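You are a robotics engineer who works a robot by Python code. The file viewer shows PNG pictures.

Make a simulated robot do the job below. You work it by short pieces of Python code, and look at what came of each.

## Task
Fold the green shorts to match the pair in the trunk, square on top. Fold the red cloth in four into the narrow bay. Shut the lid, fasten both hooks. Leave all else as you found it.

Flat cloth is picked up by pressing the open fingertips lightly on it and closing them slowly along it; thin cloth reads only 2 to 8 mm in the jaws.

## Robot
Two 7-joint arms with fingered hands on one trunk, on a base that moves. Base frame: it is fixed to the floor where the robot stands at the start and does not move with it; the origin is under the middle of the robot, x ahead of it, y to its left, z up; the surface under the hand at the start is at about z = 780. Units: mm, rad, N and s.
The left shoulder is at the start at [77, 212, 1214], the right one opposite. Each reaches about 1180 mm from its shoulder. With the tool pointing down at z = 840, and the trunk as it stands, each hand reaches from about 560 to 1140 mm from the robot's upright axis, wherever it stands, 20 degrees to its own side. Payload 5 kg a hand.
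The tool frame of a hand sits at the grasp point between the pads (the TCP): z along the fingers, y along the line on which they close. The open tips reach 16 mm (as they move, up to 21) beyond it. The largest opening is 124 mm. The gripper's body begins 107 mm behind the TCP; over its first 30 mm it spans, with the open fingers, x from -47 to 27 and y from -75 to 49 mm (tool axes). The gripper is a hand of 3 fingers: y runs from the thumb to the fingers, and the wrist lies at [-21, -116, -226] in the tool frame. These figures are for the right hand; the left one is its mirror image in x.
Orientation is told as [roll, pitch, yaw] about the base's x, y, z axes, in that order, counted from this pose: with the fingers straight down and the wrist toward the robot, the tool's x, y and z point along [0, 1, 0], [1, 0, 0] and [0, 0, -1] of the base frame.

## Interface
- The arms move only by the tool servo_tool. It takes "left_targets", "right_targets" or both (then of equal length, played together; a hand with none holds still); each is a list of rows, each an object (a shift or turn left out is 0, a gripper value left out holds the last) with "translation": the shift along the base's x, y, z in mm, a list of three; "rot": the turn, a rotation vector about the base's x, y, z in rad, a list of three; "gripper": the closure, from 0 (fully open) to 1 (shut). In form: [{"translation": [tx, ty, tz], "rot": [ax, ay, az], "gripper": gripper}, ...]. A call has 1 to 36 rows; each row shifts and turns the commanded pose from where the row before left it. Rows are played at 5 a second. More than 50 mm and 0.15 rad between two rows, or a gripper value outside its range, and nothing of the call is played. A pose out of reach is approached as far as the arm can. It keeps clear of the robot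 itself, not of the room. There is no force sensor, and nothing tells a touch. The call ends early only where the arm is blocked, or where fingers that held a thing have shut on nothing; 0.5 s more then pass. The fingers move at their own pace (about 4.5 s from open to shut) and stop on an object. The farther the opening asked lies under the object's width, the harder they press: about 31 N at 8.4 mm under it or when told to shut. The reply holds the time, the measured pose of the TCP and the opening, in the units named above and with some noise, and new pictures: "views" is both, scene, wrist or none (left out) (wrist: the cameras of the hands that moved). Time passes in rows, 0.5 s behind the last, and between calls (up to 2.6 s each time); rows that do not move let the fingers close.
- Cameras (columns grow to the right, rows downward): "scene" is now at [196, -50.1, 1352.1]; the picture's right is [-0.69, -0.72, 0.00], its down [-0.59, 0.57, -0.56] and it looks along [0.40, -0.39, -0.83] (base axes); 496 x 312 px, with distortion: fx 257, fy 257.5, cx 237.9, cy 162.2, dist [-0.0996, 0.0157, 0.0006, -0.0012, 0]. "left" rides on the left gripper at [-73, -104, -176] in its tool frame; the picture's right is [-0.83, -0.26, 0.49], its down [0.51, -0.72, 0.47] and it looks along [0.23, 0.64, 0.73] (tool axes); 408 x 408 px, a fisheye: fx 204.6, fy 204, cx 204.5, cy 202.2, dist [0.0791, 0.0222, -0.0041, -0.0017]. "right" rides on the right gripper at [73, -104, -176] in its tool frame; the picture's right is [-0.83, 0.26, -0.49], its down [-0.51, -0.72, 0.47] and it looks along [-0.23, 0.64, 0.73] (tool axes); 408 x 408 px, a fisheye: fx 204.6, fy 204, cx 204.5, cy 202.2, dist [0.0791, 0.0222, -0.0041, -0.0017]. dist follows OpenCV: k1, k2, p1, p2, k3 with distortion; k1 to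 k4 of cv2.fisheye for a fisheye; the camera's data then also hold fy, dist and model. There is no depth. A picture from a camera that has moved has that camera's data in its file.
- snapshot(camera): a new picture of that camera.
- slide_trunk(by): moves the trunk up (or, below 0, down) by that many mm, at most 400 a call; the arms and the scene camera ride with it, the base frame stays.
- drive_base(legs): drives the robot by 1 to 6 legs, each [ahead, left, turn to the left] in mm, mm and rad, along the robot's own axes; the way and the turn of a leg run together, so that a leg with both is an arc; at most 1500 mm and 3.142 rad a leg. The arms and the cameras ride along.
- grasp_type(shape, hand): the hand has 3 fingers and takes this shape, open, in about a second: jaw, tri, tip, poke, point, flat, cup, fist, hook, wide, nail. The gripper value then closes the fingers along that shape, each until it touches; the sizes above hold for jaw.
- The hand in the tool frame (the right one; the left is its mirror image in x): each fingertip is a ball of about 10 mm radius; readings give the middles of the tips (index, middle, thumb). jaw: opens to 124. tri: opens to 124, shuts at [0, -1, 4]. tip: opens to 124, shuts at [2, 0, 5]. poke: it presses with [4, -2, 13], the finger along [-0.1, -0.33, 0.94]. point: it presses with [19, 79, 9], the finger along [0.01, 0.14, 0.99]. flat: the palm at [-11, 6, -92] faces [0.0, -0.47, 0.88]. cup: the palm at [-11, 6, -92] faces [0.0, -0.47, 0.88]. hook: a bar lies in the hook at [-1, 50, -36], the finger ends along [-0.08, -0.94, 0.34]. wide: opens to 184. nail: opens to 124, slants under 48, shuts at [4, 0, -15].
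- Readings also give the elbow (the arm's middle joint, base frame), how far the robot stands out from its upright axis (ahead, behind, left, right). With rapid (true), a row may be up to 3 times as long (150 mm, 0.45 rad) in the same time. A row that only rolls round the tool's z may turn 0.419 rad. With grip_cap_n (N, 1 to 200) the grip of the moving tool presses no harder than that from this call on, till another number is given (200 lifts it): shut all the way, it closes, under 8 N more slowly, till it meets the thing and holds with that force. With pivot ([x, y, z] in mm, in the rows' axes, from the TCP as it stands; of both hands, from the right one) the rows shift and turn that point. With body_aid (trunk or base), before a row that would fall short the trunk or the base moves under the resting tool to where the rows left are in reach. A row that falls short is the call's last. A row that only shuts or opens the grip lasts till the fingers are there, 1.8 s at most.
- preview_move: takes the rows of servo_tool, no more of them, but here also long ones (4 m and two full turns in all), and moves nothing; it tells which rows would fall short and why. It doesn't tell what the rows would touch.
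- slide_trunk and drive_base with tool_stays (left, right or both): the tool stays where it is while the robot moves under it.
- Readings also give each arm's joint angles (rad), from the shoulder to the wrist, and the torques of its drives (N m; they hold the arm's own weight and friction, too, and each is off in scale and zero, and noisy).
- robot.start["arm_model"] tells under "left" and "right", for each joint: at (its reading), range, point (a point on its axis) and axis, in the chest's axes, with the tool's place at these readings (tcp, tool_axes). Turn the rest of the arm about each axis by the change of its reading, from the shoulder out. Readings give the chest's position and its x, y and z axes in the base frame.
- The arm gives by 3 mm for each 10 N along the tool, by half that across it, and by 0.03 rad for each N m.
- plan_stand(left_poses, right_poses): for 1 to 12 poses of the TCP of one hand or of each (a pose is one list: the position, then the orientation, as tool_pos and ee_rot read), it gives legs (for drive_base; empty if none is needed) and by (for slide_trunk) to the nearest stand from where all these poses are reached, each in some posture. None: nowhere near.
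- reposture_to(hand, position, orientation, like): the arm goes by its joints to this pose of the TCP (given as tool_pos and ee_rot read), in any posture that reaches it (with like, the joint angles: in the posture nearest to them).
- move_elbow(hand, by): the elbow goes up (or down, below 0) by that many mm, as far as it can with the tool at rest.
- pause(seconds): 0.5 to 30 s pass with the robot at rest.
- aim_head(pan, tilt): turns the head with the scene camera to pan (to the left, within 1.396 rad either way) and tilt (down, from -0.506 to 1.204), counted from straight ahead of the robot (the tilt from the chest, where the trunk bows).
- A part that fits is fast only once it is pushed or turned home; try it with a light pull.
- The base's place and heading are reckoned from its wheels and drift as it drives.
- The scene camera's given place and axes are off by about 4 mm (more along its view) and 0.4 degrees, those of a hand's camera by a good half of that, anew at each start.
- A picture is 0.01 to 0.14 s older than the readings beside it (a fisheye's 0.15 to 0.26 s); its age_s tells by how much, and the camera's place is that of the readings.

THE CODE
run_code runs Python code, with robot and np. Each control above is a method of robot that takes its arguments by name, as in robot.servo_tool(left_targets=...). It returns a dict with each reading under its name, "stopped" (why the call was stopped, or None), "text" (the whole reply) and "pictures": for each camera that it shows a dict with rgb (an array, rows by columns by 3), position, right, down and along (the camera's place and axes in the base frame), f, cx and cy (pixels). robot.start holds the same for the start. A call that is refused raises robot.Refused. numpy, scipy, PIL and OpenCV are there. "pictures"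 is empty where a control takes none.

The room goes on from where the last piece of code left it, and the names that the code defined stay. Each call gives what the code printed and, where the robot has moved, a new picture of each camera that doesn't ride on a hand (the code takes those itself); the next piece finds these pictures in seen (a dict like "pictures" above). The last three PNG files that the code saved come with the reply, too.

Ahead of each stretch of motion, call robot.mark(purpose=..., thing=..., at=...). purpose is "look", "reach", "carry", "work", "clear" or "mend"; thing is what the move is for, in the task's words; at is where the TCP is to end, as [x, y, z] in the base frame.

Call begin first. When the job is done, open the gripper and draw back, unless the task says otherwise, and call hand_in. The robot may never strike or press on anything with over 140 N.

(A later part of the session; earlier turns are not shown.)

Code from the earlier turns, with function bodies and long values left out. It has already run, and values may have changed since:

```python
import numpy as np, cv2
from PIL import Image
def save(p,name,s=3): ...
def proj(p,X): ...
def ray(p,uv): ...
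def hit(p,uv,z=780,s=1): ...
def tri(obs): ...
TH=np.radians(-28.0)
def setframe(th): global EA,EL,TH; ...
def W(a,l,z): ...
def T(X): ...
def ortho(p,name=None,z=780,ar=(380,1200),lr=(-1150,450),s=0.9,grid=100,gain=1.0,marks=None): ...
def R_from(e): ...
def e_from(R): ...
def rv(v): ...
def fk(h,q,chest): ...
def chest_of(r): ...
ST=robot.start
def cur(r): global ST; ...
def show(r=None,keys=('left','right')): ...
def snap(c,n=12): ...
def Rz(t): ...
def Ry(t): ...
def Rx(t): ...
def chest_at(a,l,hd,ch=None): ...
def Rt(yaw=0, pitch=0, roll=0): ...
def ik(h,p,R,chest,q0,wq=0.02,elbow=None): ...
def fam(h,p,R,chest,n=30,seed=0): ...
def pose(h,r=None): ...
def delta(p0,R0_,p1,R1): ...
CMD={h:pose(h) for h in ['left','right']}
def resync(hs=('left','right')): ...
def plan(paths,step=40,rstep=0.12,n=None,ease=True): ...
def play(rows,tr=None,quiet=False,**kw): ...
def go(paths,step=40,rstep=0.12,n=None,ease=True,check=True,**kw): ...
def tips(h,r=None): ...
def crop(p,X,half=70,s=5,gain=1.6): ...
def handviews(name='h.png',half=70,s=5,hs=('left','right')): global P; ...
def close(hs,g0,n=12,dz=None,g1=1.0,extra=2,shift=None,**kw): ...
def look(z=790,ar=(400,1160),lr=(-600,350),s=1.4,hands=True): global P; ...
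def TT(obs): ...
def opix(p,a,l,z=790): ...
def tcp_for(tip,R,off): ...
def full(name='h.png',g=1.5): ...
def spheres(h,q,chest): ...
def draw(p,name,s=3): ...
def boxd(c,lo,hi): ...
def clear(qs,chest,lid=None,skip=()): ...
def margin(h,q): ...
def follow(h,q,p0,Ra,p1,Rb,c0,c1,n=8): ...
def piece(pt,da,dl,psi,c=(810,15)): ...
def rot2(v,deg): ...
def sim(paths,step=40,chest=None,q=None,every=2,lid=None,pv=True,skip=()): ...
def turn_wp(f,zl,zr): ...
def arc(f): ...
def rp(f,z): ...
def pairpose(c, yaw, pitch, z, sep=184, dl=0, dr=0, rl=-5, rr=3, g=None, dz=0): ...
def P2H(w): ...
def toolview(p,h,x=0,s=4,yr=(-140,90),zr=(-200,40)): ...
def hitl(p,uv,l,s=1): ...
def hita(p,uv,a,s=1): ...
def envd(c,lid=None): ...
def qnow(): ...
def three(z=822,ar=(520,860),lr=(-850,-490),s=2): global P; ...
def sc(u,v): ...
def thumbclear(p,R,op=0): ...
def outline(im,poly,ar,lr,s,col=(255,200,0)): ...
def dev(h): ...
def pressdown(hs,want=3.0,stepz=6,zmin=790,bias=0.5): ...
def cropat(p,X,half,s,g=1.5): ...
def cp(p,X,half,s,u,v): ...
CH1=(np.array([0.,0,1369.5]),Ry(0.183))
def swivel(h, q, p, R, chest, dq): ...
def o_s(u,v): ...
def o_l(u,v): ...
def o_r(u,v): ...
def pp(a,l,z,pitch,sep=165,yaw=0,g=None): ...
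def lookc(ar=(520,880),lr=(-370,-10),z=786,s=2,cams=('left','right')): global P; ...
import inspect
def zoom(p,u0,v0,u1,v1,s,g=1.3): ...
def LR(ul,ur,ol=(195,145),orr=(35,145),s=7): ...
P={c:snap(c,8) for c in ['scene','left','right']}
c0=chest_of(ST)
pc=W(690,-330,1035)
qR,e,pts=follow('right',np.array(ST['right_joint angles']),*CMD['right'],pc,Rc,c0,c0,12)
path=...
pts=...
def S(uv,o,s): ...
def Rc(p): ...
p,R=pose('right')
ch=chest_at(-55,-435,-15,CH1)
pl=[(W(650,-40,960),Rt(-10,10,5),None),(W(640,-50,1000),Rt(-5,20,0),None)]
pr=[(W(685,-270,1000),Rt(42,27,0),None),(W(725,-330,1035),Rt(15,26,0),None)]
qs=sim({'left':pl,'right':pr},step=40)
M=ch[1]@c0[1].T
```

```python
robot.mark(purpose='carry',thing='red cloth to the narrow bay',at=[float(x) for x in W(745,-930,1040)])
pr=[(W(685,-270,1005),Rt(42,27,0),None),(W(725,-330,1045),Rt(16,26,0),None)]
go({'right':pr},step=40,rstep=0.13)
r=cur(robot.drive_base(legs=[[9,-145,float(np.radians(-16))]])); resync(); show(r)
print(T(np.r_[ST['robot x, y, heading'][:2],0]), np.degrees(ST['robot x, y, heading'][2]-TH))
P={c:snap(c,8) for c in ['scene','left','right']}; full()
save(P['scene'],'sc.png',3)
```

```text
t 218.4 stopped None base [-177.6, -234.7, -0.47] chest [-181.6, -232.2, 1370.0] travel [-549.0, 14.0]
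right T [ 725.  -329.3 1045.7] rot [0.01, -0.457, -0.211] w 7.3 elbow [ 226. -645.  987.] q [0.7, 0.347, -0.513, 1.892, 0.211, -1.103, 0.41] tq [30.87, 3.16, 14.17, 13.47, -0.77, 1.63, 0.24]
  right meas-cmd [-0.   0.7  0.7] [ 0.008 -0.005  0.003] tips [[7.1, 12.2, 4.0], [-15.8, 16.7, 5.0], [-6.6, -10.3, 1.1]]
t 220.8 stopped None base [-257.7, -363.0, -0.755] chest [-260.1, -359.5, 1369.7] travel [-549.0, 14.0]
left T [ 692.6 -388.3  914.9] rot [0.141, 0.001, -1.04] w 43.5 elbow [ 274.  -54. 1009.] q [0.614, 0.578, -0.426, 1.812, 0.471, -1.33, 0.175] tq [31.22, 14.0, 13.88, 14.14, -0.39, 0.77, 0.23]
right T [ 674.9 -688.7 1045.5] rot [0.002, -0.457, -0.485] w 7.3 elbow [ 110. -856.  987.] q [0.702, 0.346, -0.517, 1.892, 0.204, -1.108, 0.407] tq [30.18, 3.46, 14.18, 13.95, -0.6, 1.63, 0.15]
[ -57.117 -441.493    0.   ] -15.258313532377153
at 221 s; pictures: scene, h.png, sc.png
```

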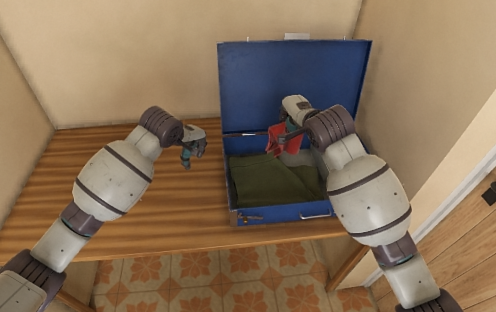

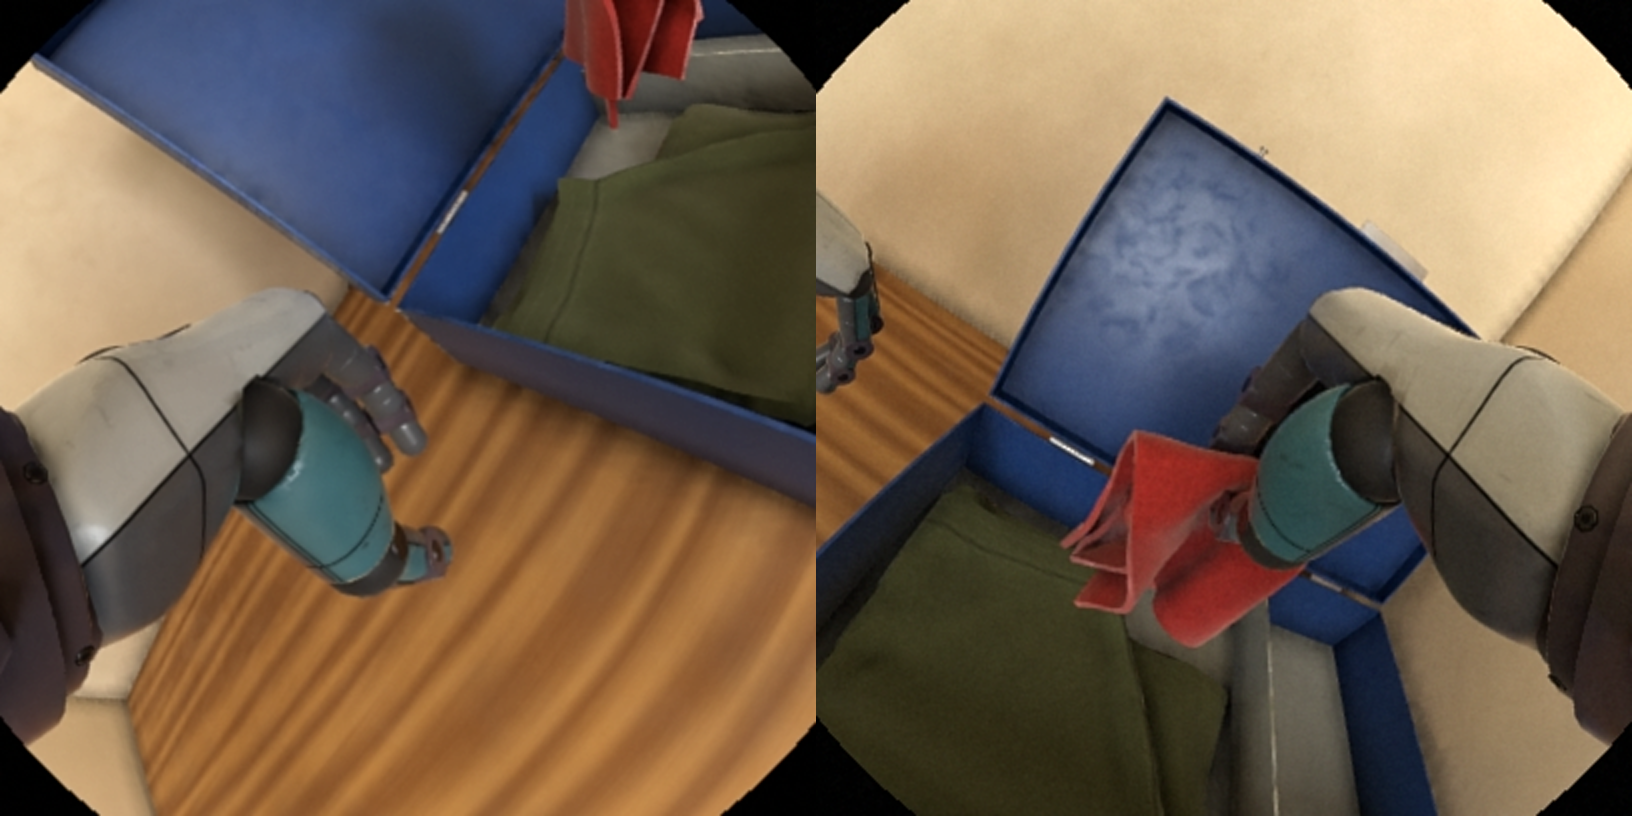

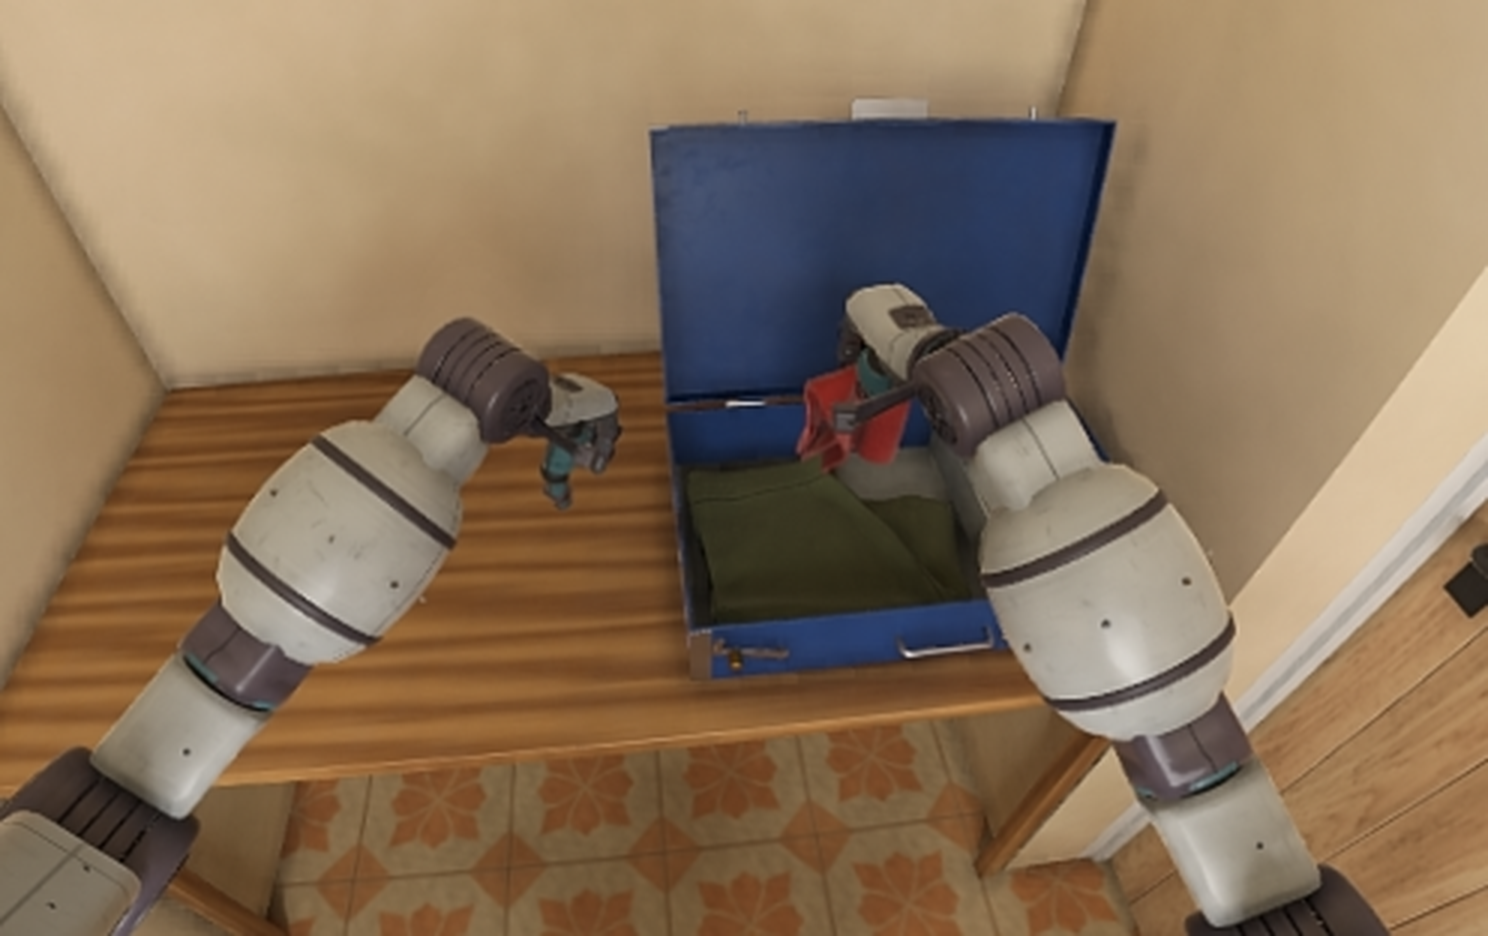

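```python
Image.fromarray(np.hstack([ortho(P[c],None,z=887,ar=(440,900),lr=(-1080,-440),s=1.3,grid=50,gain=1.6) for c in ('right','scene')])).save('o1.png')
def sc(u,v): return (P['scene'],(u,v),3)
def rc(u,v): return (P['right'],(u-816,v),2)
def lc(u,v): return (P['left'],(u,v),2)
print('back-left rim',TT([sc(668,412),rc(985,401)]),TT([sc(668,412),lc(402,311)]))
print('lid TL',TT([sc(651,129),rc(1166,97)]),TT([lc(34,56),rc(1166,97)]))
print('tab L top',TT([sc(853,100),rc(1370,220)]),'tab R top',TT([sc(927,100),rc(1429,274)]))
print('pin L',TT([sc(743,112),rc(1265,148)]))
for n,uv in [('rim BR',(1381,609)),('rim R',(1437,815)),('div back',(1268,600)),('div front',(1276,815))]:
    for z in (887,865): print(n,z,T(hit(P['right'],((uv[0]-816+.5)/2-.5,(uv[1]+.5)/2-.5),z)).round() if True else '')
```

```text
back-left rim (array([ 857., -492.,  869.]), [0.3, 0.3]) (array([ 824., -493.,  888.]), [6.6, 6.6])
lid TL (array([ 923., -495., 1218.]), [2.4, 2.4]) (array([ 915., -501., 1215.]), [3.1, 3.1])
tab L top (array([ 934., -725., 1236.]), [5.2, 5.2]) tab R top (array([ 931., -811., 1234.]), [6.3, 6.3])
pin L (array([ 931., -599., 1229.]), [3.8, 3.8])
rim BR 887 [  829. -1039.   887.]
rim BR 865 [  855. -1073.   865.]
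rim R 887 [  573. -1032.   887.]
rim R 865 [  579. -1066.   865.]
div back 887 [ 769. -843.  887.]
div back 865 [ 790. -861.  865.]
div front 887 [ 569. -838.  887.]
div front 865 [ 574. -856.  865.]
at 221 s; pictures: o1.png
```

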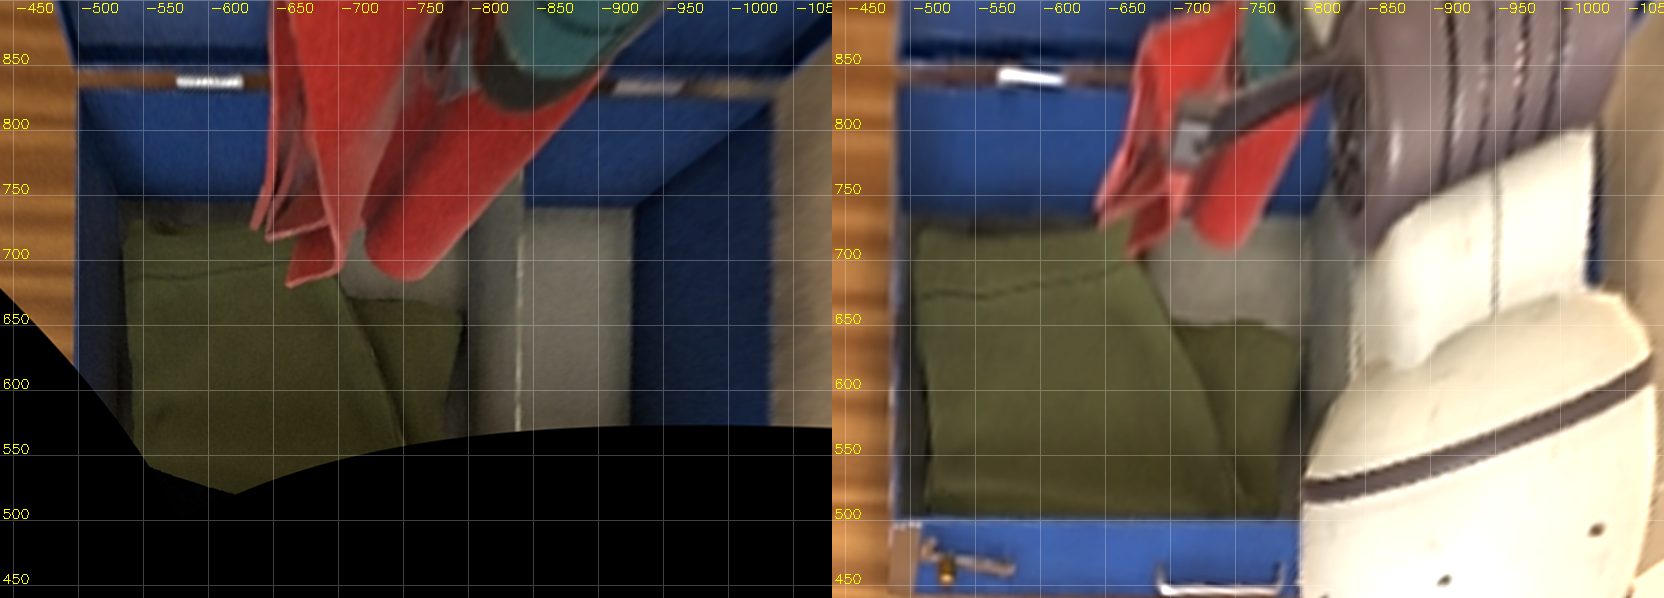

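```python
pr=[(W(700,-810,1042),Rt(-1,27,0),None),(W(735,-932,1025),Rt(-3,28,0),None)]
qs=sim({'right':pr},step=45,pv=False)
go({'right':pr},step=40)
print(clear(qnow() if isinstance(qnow(),dict) else {'right':np.array(ST['right_joint angles'])},chest_of(ST)))
P={c:snap(c,8) for c in ['scene','left','right']}
save(P['right'],'r.png',3)
Image.fromarray(np.hstack([ortho(P['right'],None,z=z,ar=(520,900),lr=(-1080,-780),s=1.8,grid=50,gain=1.8) for z in (887,865,788)])).save('o1.png')
save(P['scene'],'sc.png',3)
```

```text
1  r [ 686 -751 1044] e0 m(0.68, 4) el[ 101 -878  994] [(88, 'hd-tl'), (159, 'hd-lid'), (238, 'hd-hd')]
3  r [ 706 -832 1040] e0 m(0.79, 4) el[  98 -901 1008] [(88, 'hd-tl'), (110, 'fa-rwall'), (311, 'hd-hd')]
5  r [ 729 -912 1029] e0 m(0.87, 2) el[ 104 -918 1024] [(88, 'hd-tl'), (50, 'fa-rwall'), (383, 'hd-hd')]
6  r [ 735 -932 1025] e0 m(0.88, 2) el[ 107 -922 1028] [(88, 'hd-tl'), (34, 'fa-rwall'), (401, 'hd-hd')]
t 223.1 stopped None base [-257.7, -363.0, -0.755] chest [-259.8, -359.0, 1369.7] travel [-549.0, 14.0]
right T [ 735.5 -931.9 1025. ] rot [-0.002, -0.487, -0.536] w 7.3 elbow [ 101. -948. 1048.] q [0.805, 0.546, -0.405, 1.517, 0.567, -0.787, 0.15] tq [33.47, 13.12, 17.41, 13.61, -0.22, 1.73, 0.27]
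  right meas-cmd [0.5 0.1 0. ] [-0.001  0.002  0.004] tips [[7.4, 12.9, 4.2], [-15.4, 17.0, 5.1], [-7.6, -9.7, 0.1]]
{'left': (88, 'hd-tl'), 'right': (27, 'fa-rwall'), 'arms': (402, 'hd-hd')}
at 224 s; pictures: scene, r.png, o1.png, sc.png
```

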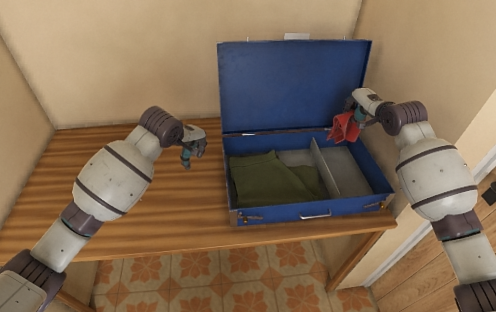

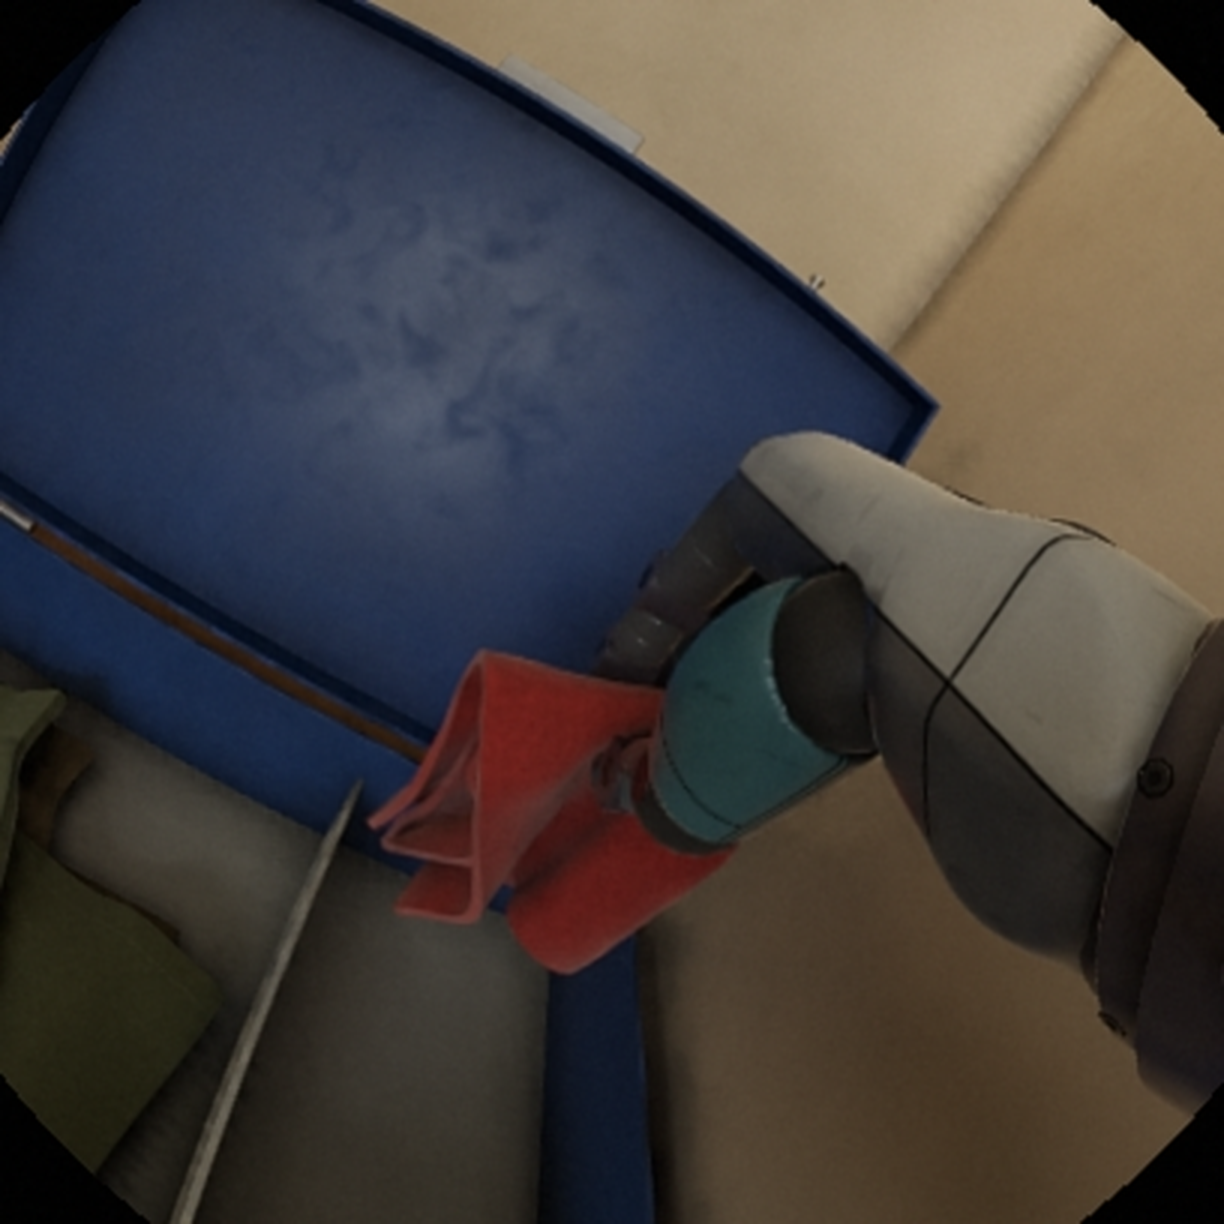

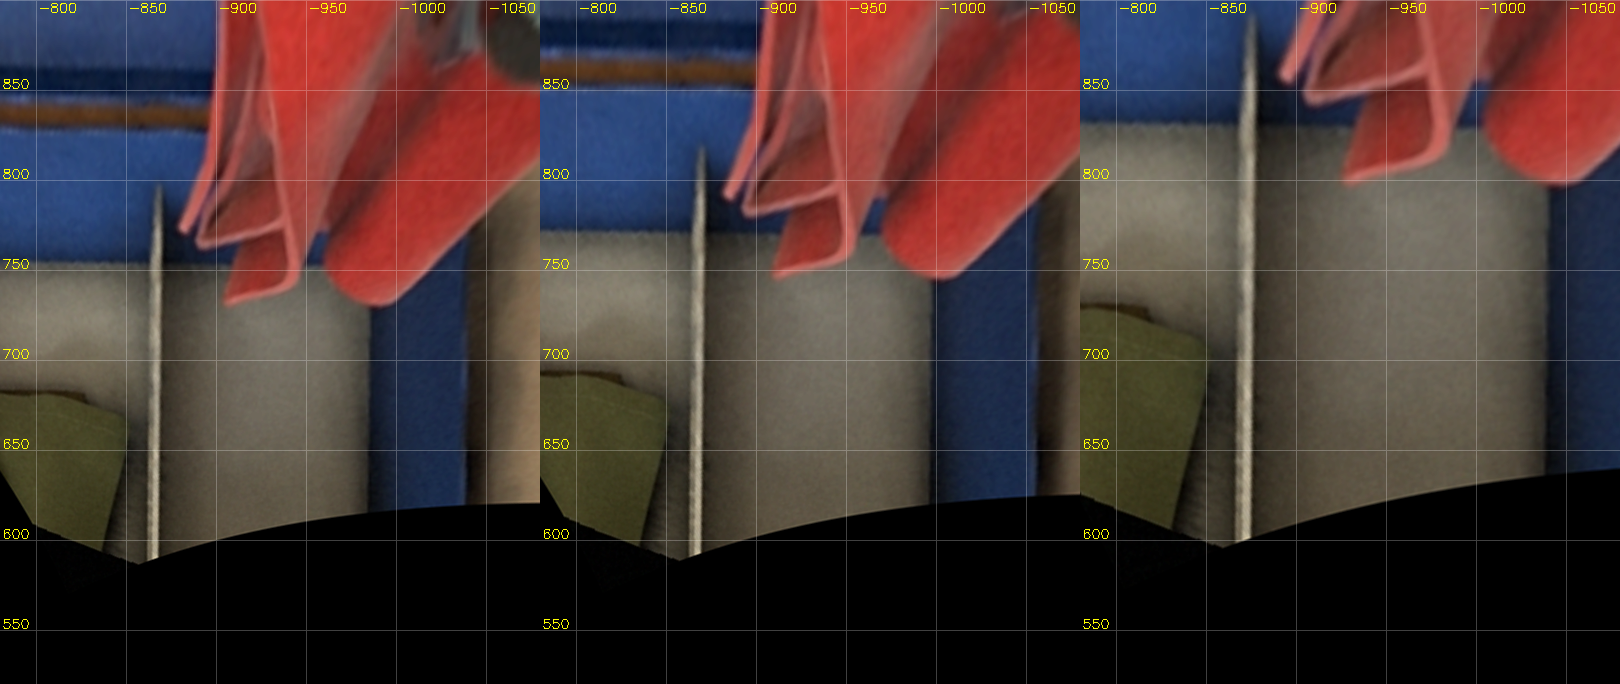

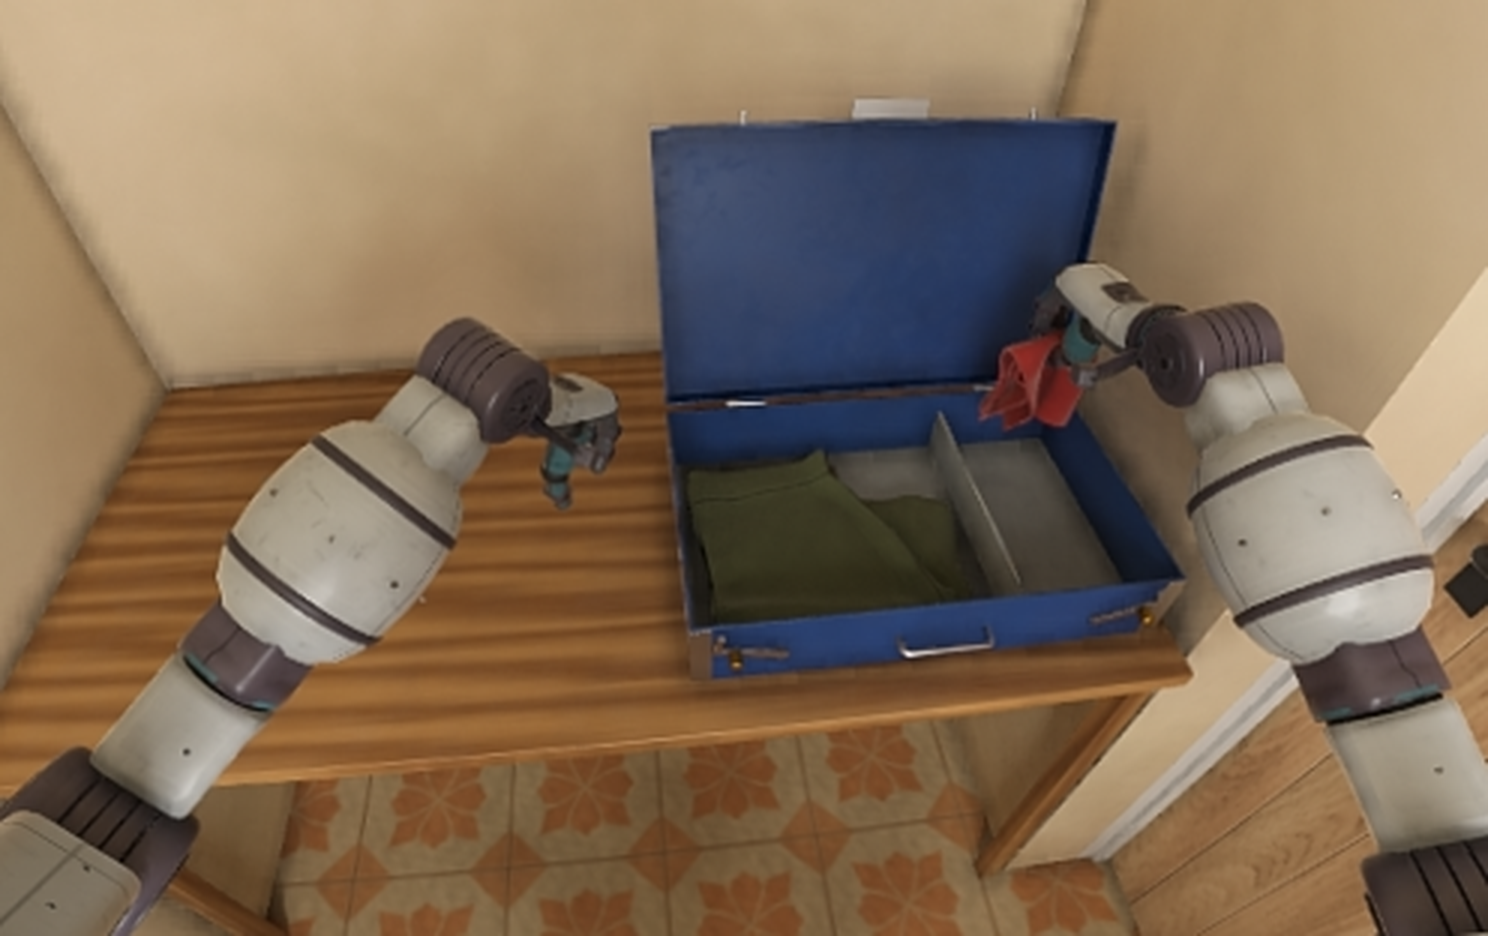

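```python
src=inspect.getsource(envd).replace("t=T(c); d={}","t=T(c)+np.array([0,18,0]); d={}"); exec(src)
robot.mark(purpose='carry',thing='red cloth into the narrow bay',at=[float(x) for x in W(635,-950,816)])
pr=[(W(770,-946,975),Rt(-3,31,0),None),(W(790,-950,918),Rt(-2,33,0),None),(W(765,-950,884),Rt(-1,34,0),None),(W(725,-950,857),Rt(0,33,0),None)]
qs=sim({'right':pr},step=22,pv=False)
assert min(v[0] for v in clear(qs,chest_of(ST)).values())>10
go({'right':pr},step=20)
print(clear({'right':np.array(ST['right_joint angles'])},chest_of(ST)))
P={c:snap(c,10) for c in ['scene','right']}
Image.fromarray(zoom(P['right'],60,170,300,370,5,1.6)).save('r.png')
Image.fromarray(zoom(P['scene'],290,110,400,210,10,1.6)).save('zs.png')
```

```text
1  r [ 755 -941 1000] e0 m(0.92, 2) el[ 110 -937 1044] [(100, 'hd-tl'), (39, 'fa-rwall'), (409, 'hd-hd')]
3  r [ 775 -947  964] e0 m(0.88, 2) el[ 121 -922 1038] [(100, 'hd-tl'), (36, 'fa-rwall'), (417, 'hd-hd')]
5  r [ 790 -950  923] e0 m(0.84, 2) el[ 130 -908 1033] [(100, 'hd-tl'), (35, 'fa-rwall'), (424, 'hd-hd')]
7  r [ 769 -950  888] e0 m(0.87, 2) el[ 107 -912 1021] [(100, 'hd-tl'), (34, 'fa-rwall'), (434, 'hd-hd')]
9  r [ 735 -950  862] e0 m(0.92, 2) el[  75 -925 1014] [(100, 'hd-tl'), (30, 'wr-rwall'), (442, 'hd-hd')]
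10  r [ 725 -950  857] e0 m(0.93, 2) el[  65 -930 1013] [(100, 'hd-tl'), (30, 'wr-rwall'), (444, 'hd-hd')]
t 226.6 stopped None base [-257.7, -363.0, -0.755] chest [-260.1, -358.9, 1370.0] travel [-549.0, 14.0]
right T [ 725.1 -949.8  858.1] rot [-0.007, -0.579, -0.487] w 7.0 elbow [  65. -938. 1019.] q [0.695, 0.552, -0.51, 1.272, 0.744, -0.328, -0.059] tq [32.89, 15.87, 16.17, 13.81, 0.05, 1.85, 0.1]
  right meas-cmd [0.1 0.2 1.1] [-0.007  0.    -0.002] tips [[7.4, 12.9, 4.2], [-14.7, 16.4, 5.9], [-7.9, -9.3, 1.3]]
{'right': (31, 'wr-rwall')}
at 227 s; pictures: scene, r.png, zs.png
```

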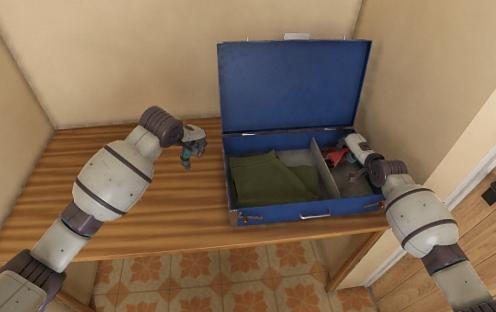

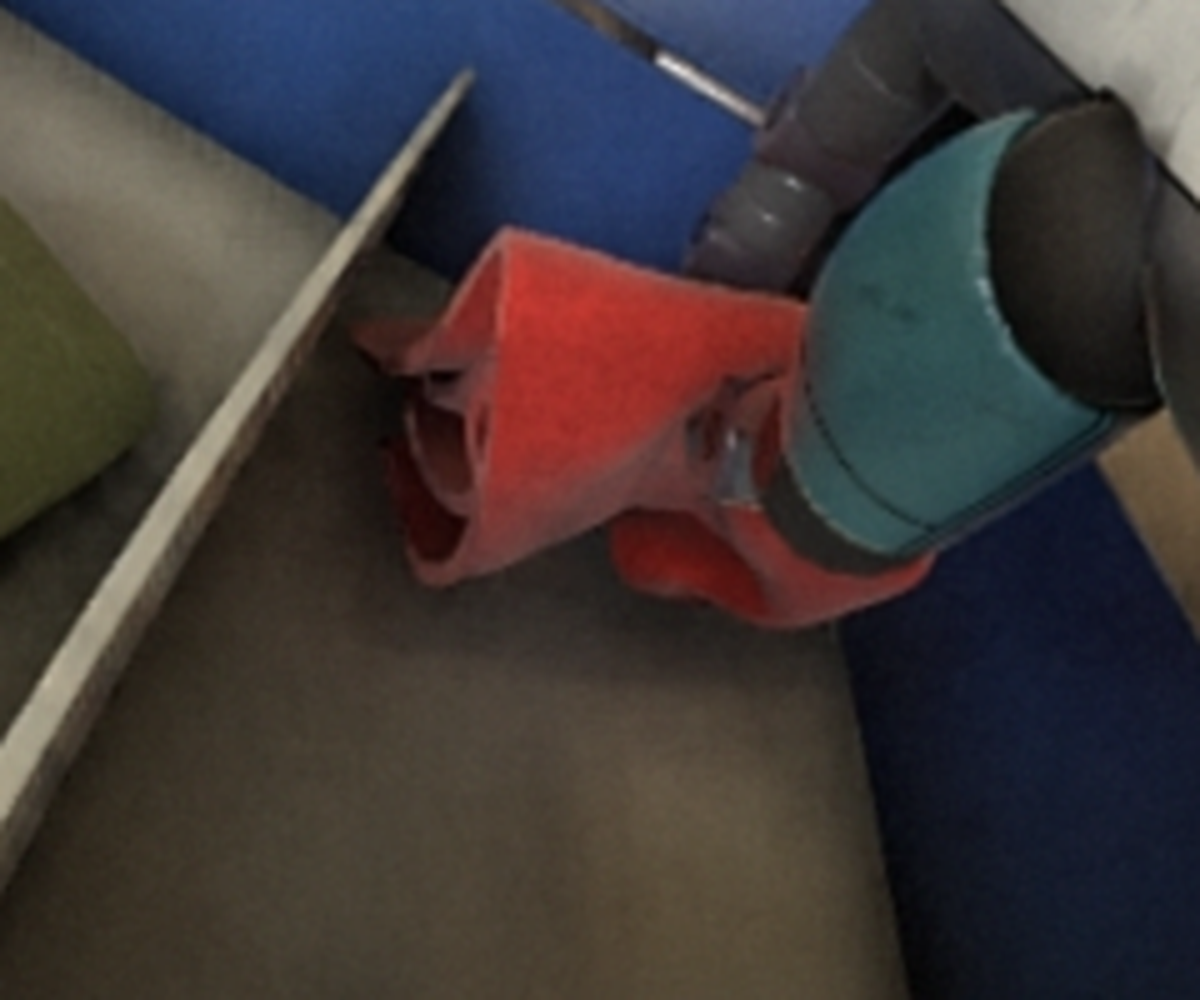

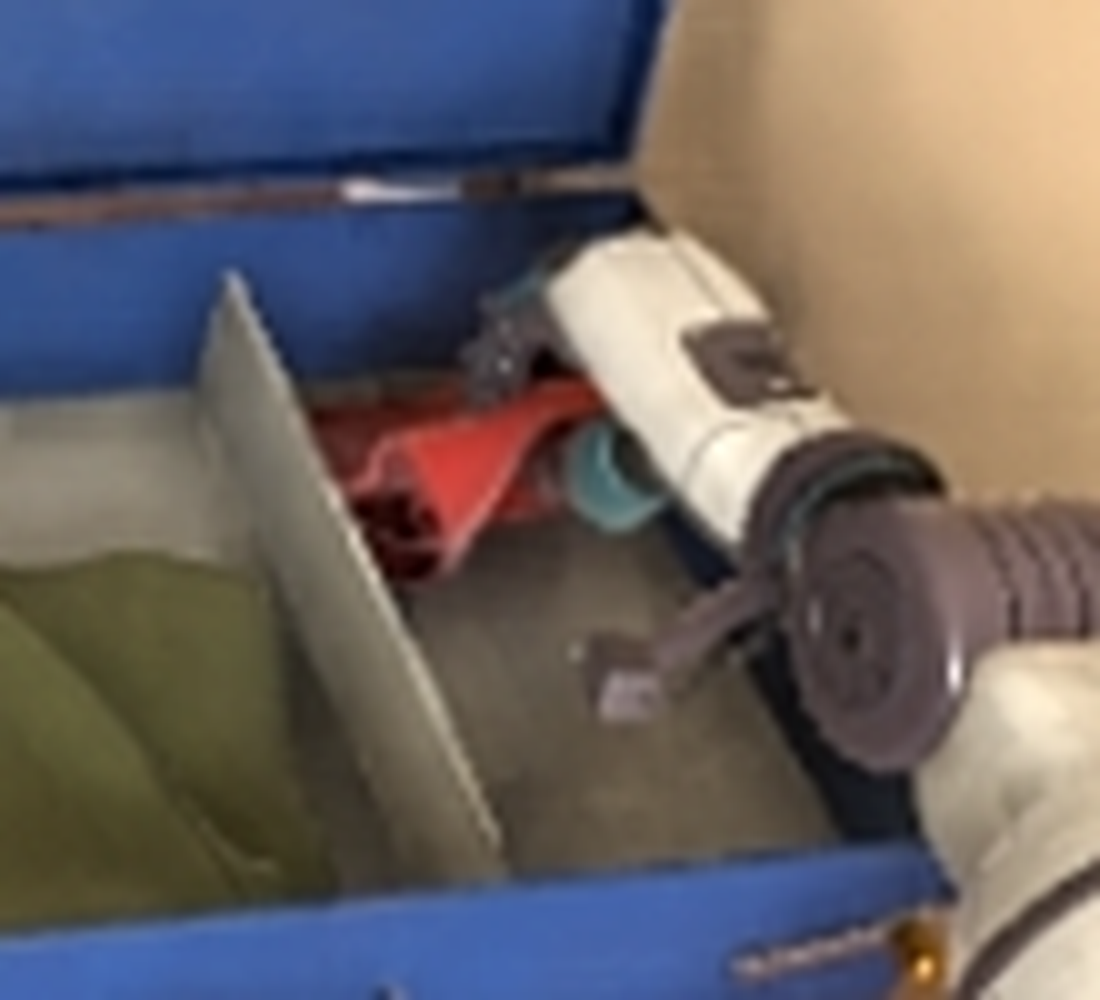

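```python
pr=[(W(680,-950,840),Rt(0,27,0),None),(W(632,-950,822),Rt(0,19,0),None)]
qs=sim({'right':pr},step=20,pv=False)
print(thumbclear(W(632,-950,822),Rt(0,19,0)),thumbclear(W(632,-950,815),Rt(0,19,0),20))
assert clear(qs,chest_of(ST))['right'][0]>10
go({'right':pr},step=18)
print(clear({'right':np.array(ST['right_joint angles'])},chest_of(ST)))
P={c:snap(c,10) for c in ['scene','right']}
Image.fromarray(zoom(P['right'],60,130,300,340,5,1.6)).save('r.png')
Image.fromarray(zoom(P['scene'],290,110,400,210,10,1.6)).save('zs.png')
```

```text
1  r [ 697 -950  846] e0 m(1.01, 2) el[  45 -953 1025] [(100, 'hd-tl'), (30, 'wr-rwall'), (445, 'hd-hd')]
3  r [ 660 -950  832] e0 m(1.07, 2) el[  22 -973 1035] [(100, 'hd-tl'), (30, 'wr-rwall'), (446, 'hd-hd')]
5  r [ 632 -950  822] e0 m(1.06, 4) el[   9 -987 1044] [(100, 'hd-tl'), (21, 'hd-tf'), (448, 'hd-hd')]
29 22
t 228.5 stopped None base [-257.7, -363.0, -0.755] chest [-259.9, -358.9, 1370.0] travel [-549.0, 14.0]
right T [ 631.6 -949.7  822.6] rot [0.002, -0.335, -0.487] w 7.3 elbow [   6. -961. 1018.] q [0.579, 0.644, -0.469, 1.459, 0.693, -0.606, 0.051] tq [26.89, 17.25, 18.03, 11.15, 0.04, 1.51, 0.11]
  right meas-cmd [-0.4  0.3  0.6] [ 0.    -0.004  0.002] tips [[6.7, 10.4, 4.1], [-15.2, 16.8, 4.2], [-7.5, -9.9, 2.1]]
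{'right': (21, 'hd-tf')}
at 228 s; pictures: scene, r.png, zs.png
```

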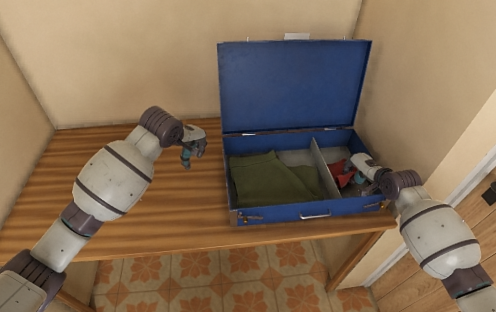

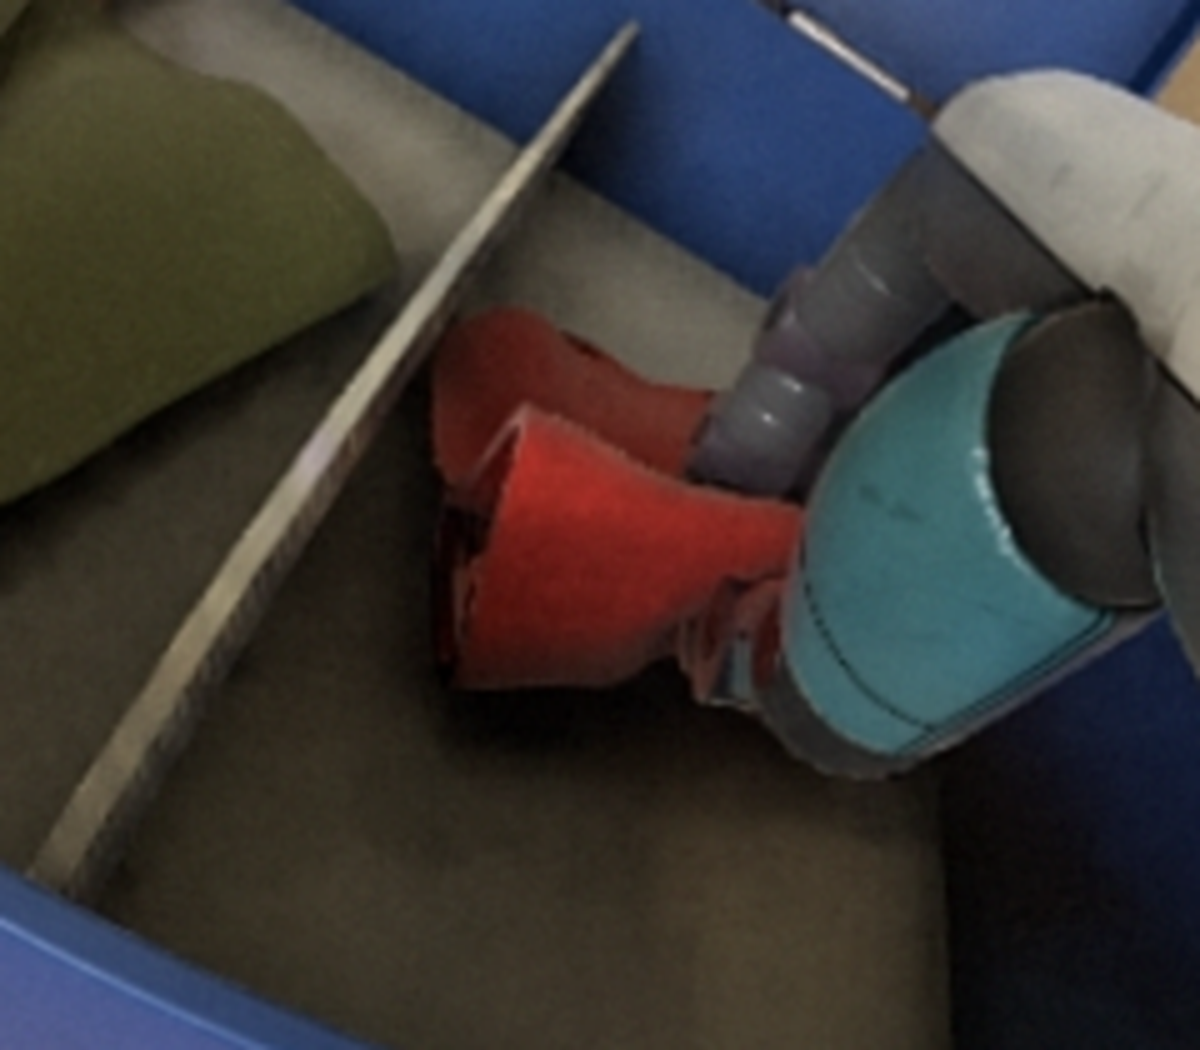

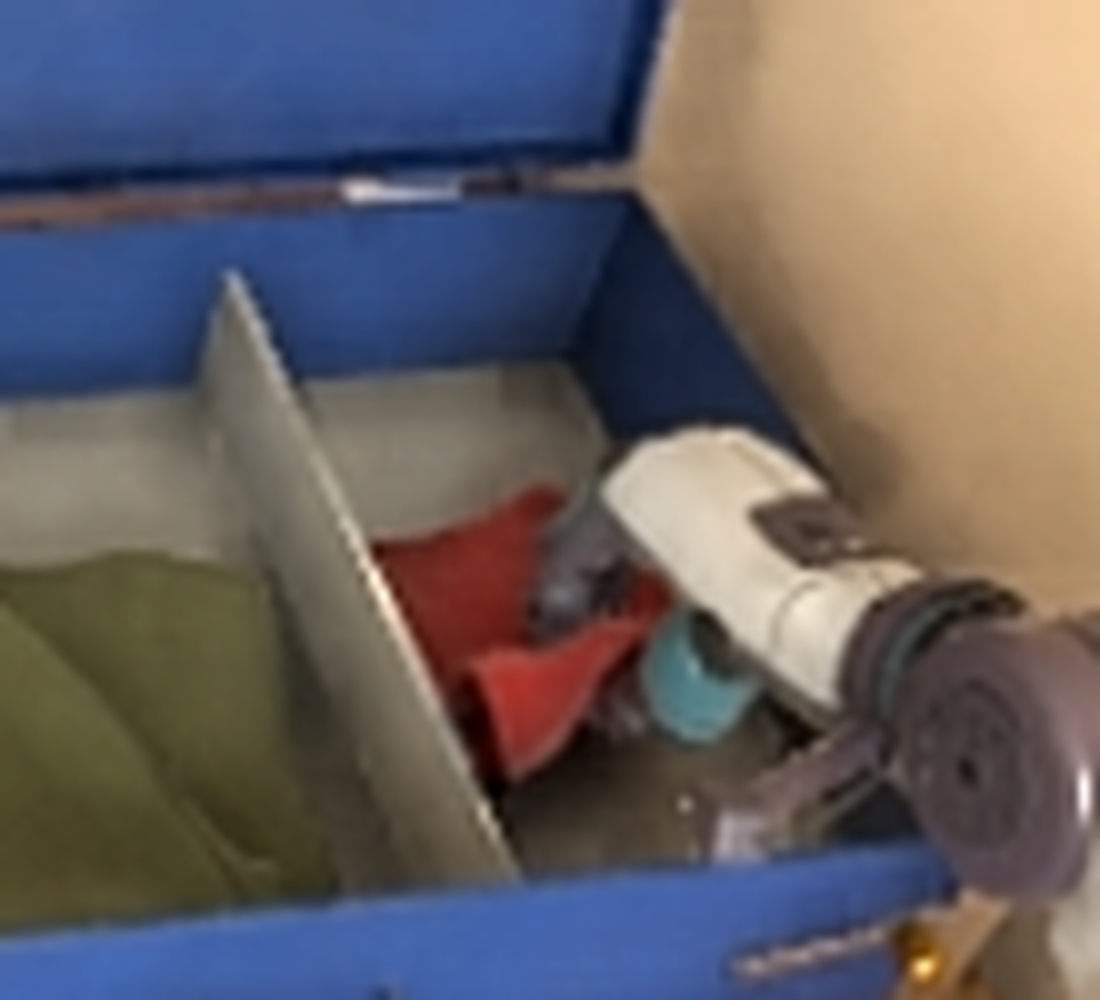

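```python
Image.fromarray(np.hstack([ortho(P[c],None,z=z,ar=(500,850),lr=(-1060,-830),s=2.6,grid=50,gain=2.0) for c,z in (('right',800),('scene',800))])).save('o1.png')
Image.fromarray(zoom(P['right'],120,170,220,280,11,2.2)).save('r.png')
```

```text
at 228 s; pictures: o1.png, r.png
```

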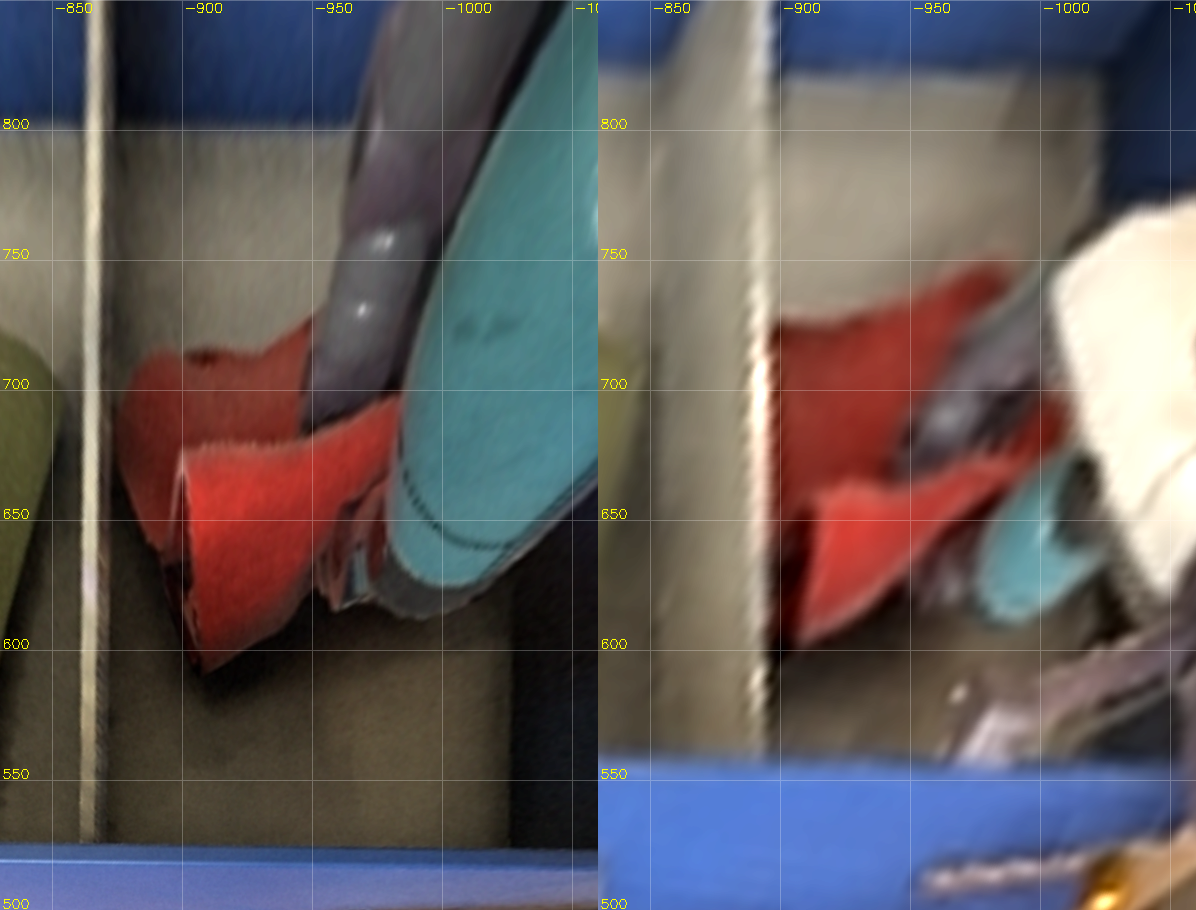

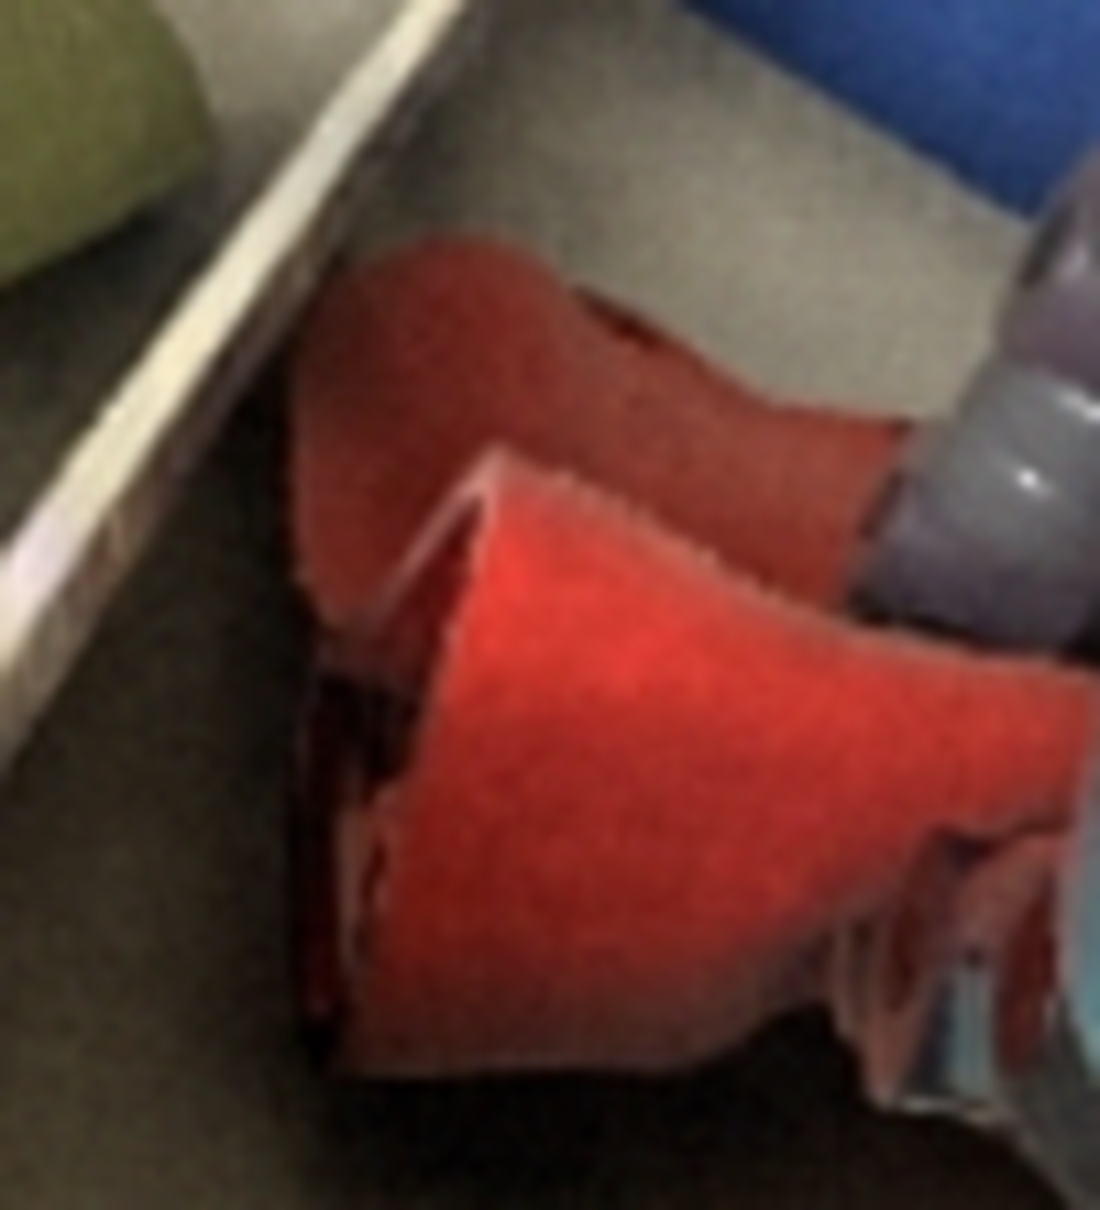

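```python
pr=[(W(620,-957,824),Rt(-9,15,0),None),(W(606,-961,821),Rt(-17,11,0),None)]
qs=sim({'right':pr},step=10,pv=False)
print(thumbclear(W(606,-961,821),Rt(-17,11,0)),thumbclear(W(606,-961,817),Rt(-17,11,0),20))
assert clear(qs,chest_of(ST))['right'][0]>10
go({'right':pr},step=8,rstep=0.06)
P={c:snap(c,10) for c in ['scene','right']}
Image.fromarray(np.hstack([ortho(P[c],None,z=z,ar=(500,850),lr=(-1060,-830),s=2.6,grid=50,gain=2.0) for c,z in (('right',800),('scene',800))])).save('o1.png')
Image.fromarray(zoom(P['right'],60,130,300,340,5,1.8)).save('r.png')
```

```text
1  r [ 620 -957  824] e0 m(1.0, 4) el[   6 -951 1009] [(100, 'hd-tl'), (24, 'hd-tf'), (429, 'hd-hd')]
3  r [ 606 -961  821] e0 m(0.97, 4) el[   7 -946 1005] [(100, 'hd-tl'), (17, 'hd-tf'), (416, 'hd-hd')]
26 22
t 230.6 stopped None base [-257.7, -363.0, -0.755] chest [-259.8, -358.9, 1370.0] travel [-549.0, 14.0]
right T [ 606.1 -960.5  821.6] rot [0.002, -0.19, -0.784] w 6.8 elbow [   8. -923.  987.] q [0.531, 0.543, -0.344, 1.548, 0.326, -0.922, 0.393] tq [26.85, 16.12, 15.23, 14.16, -0.54, 1.22, 0.27]
  right meas-cmd [0.1 0.5 0.6] [0.003 0.    0.002] tips [[5.9, 9.7, 2.8], [-15.2, 16.8, 4.2], [-8.6, -10.4, 2.5]]
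at 231 s; pictures: scene, o1.png, r.png
```

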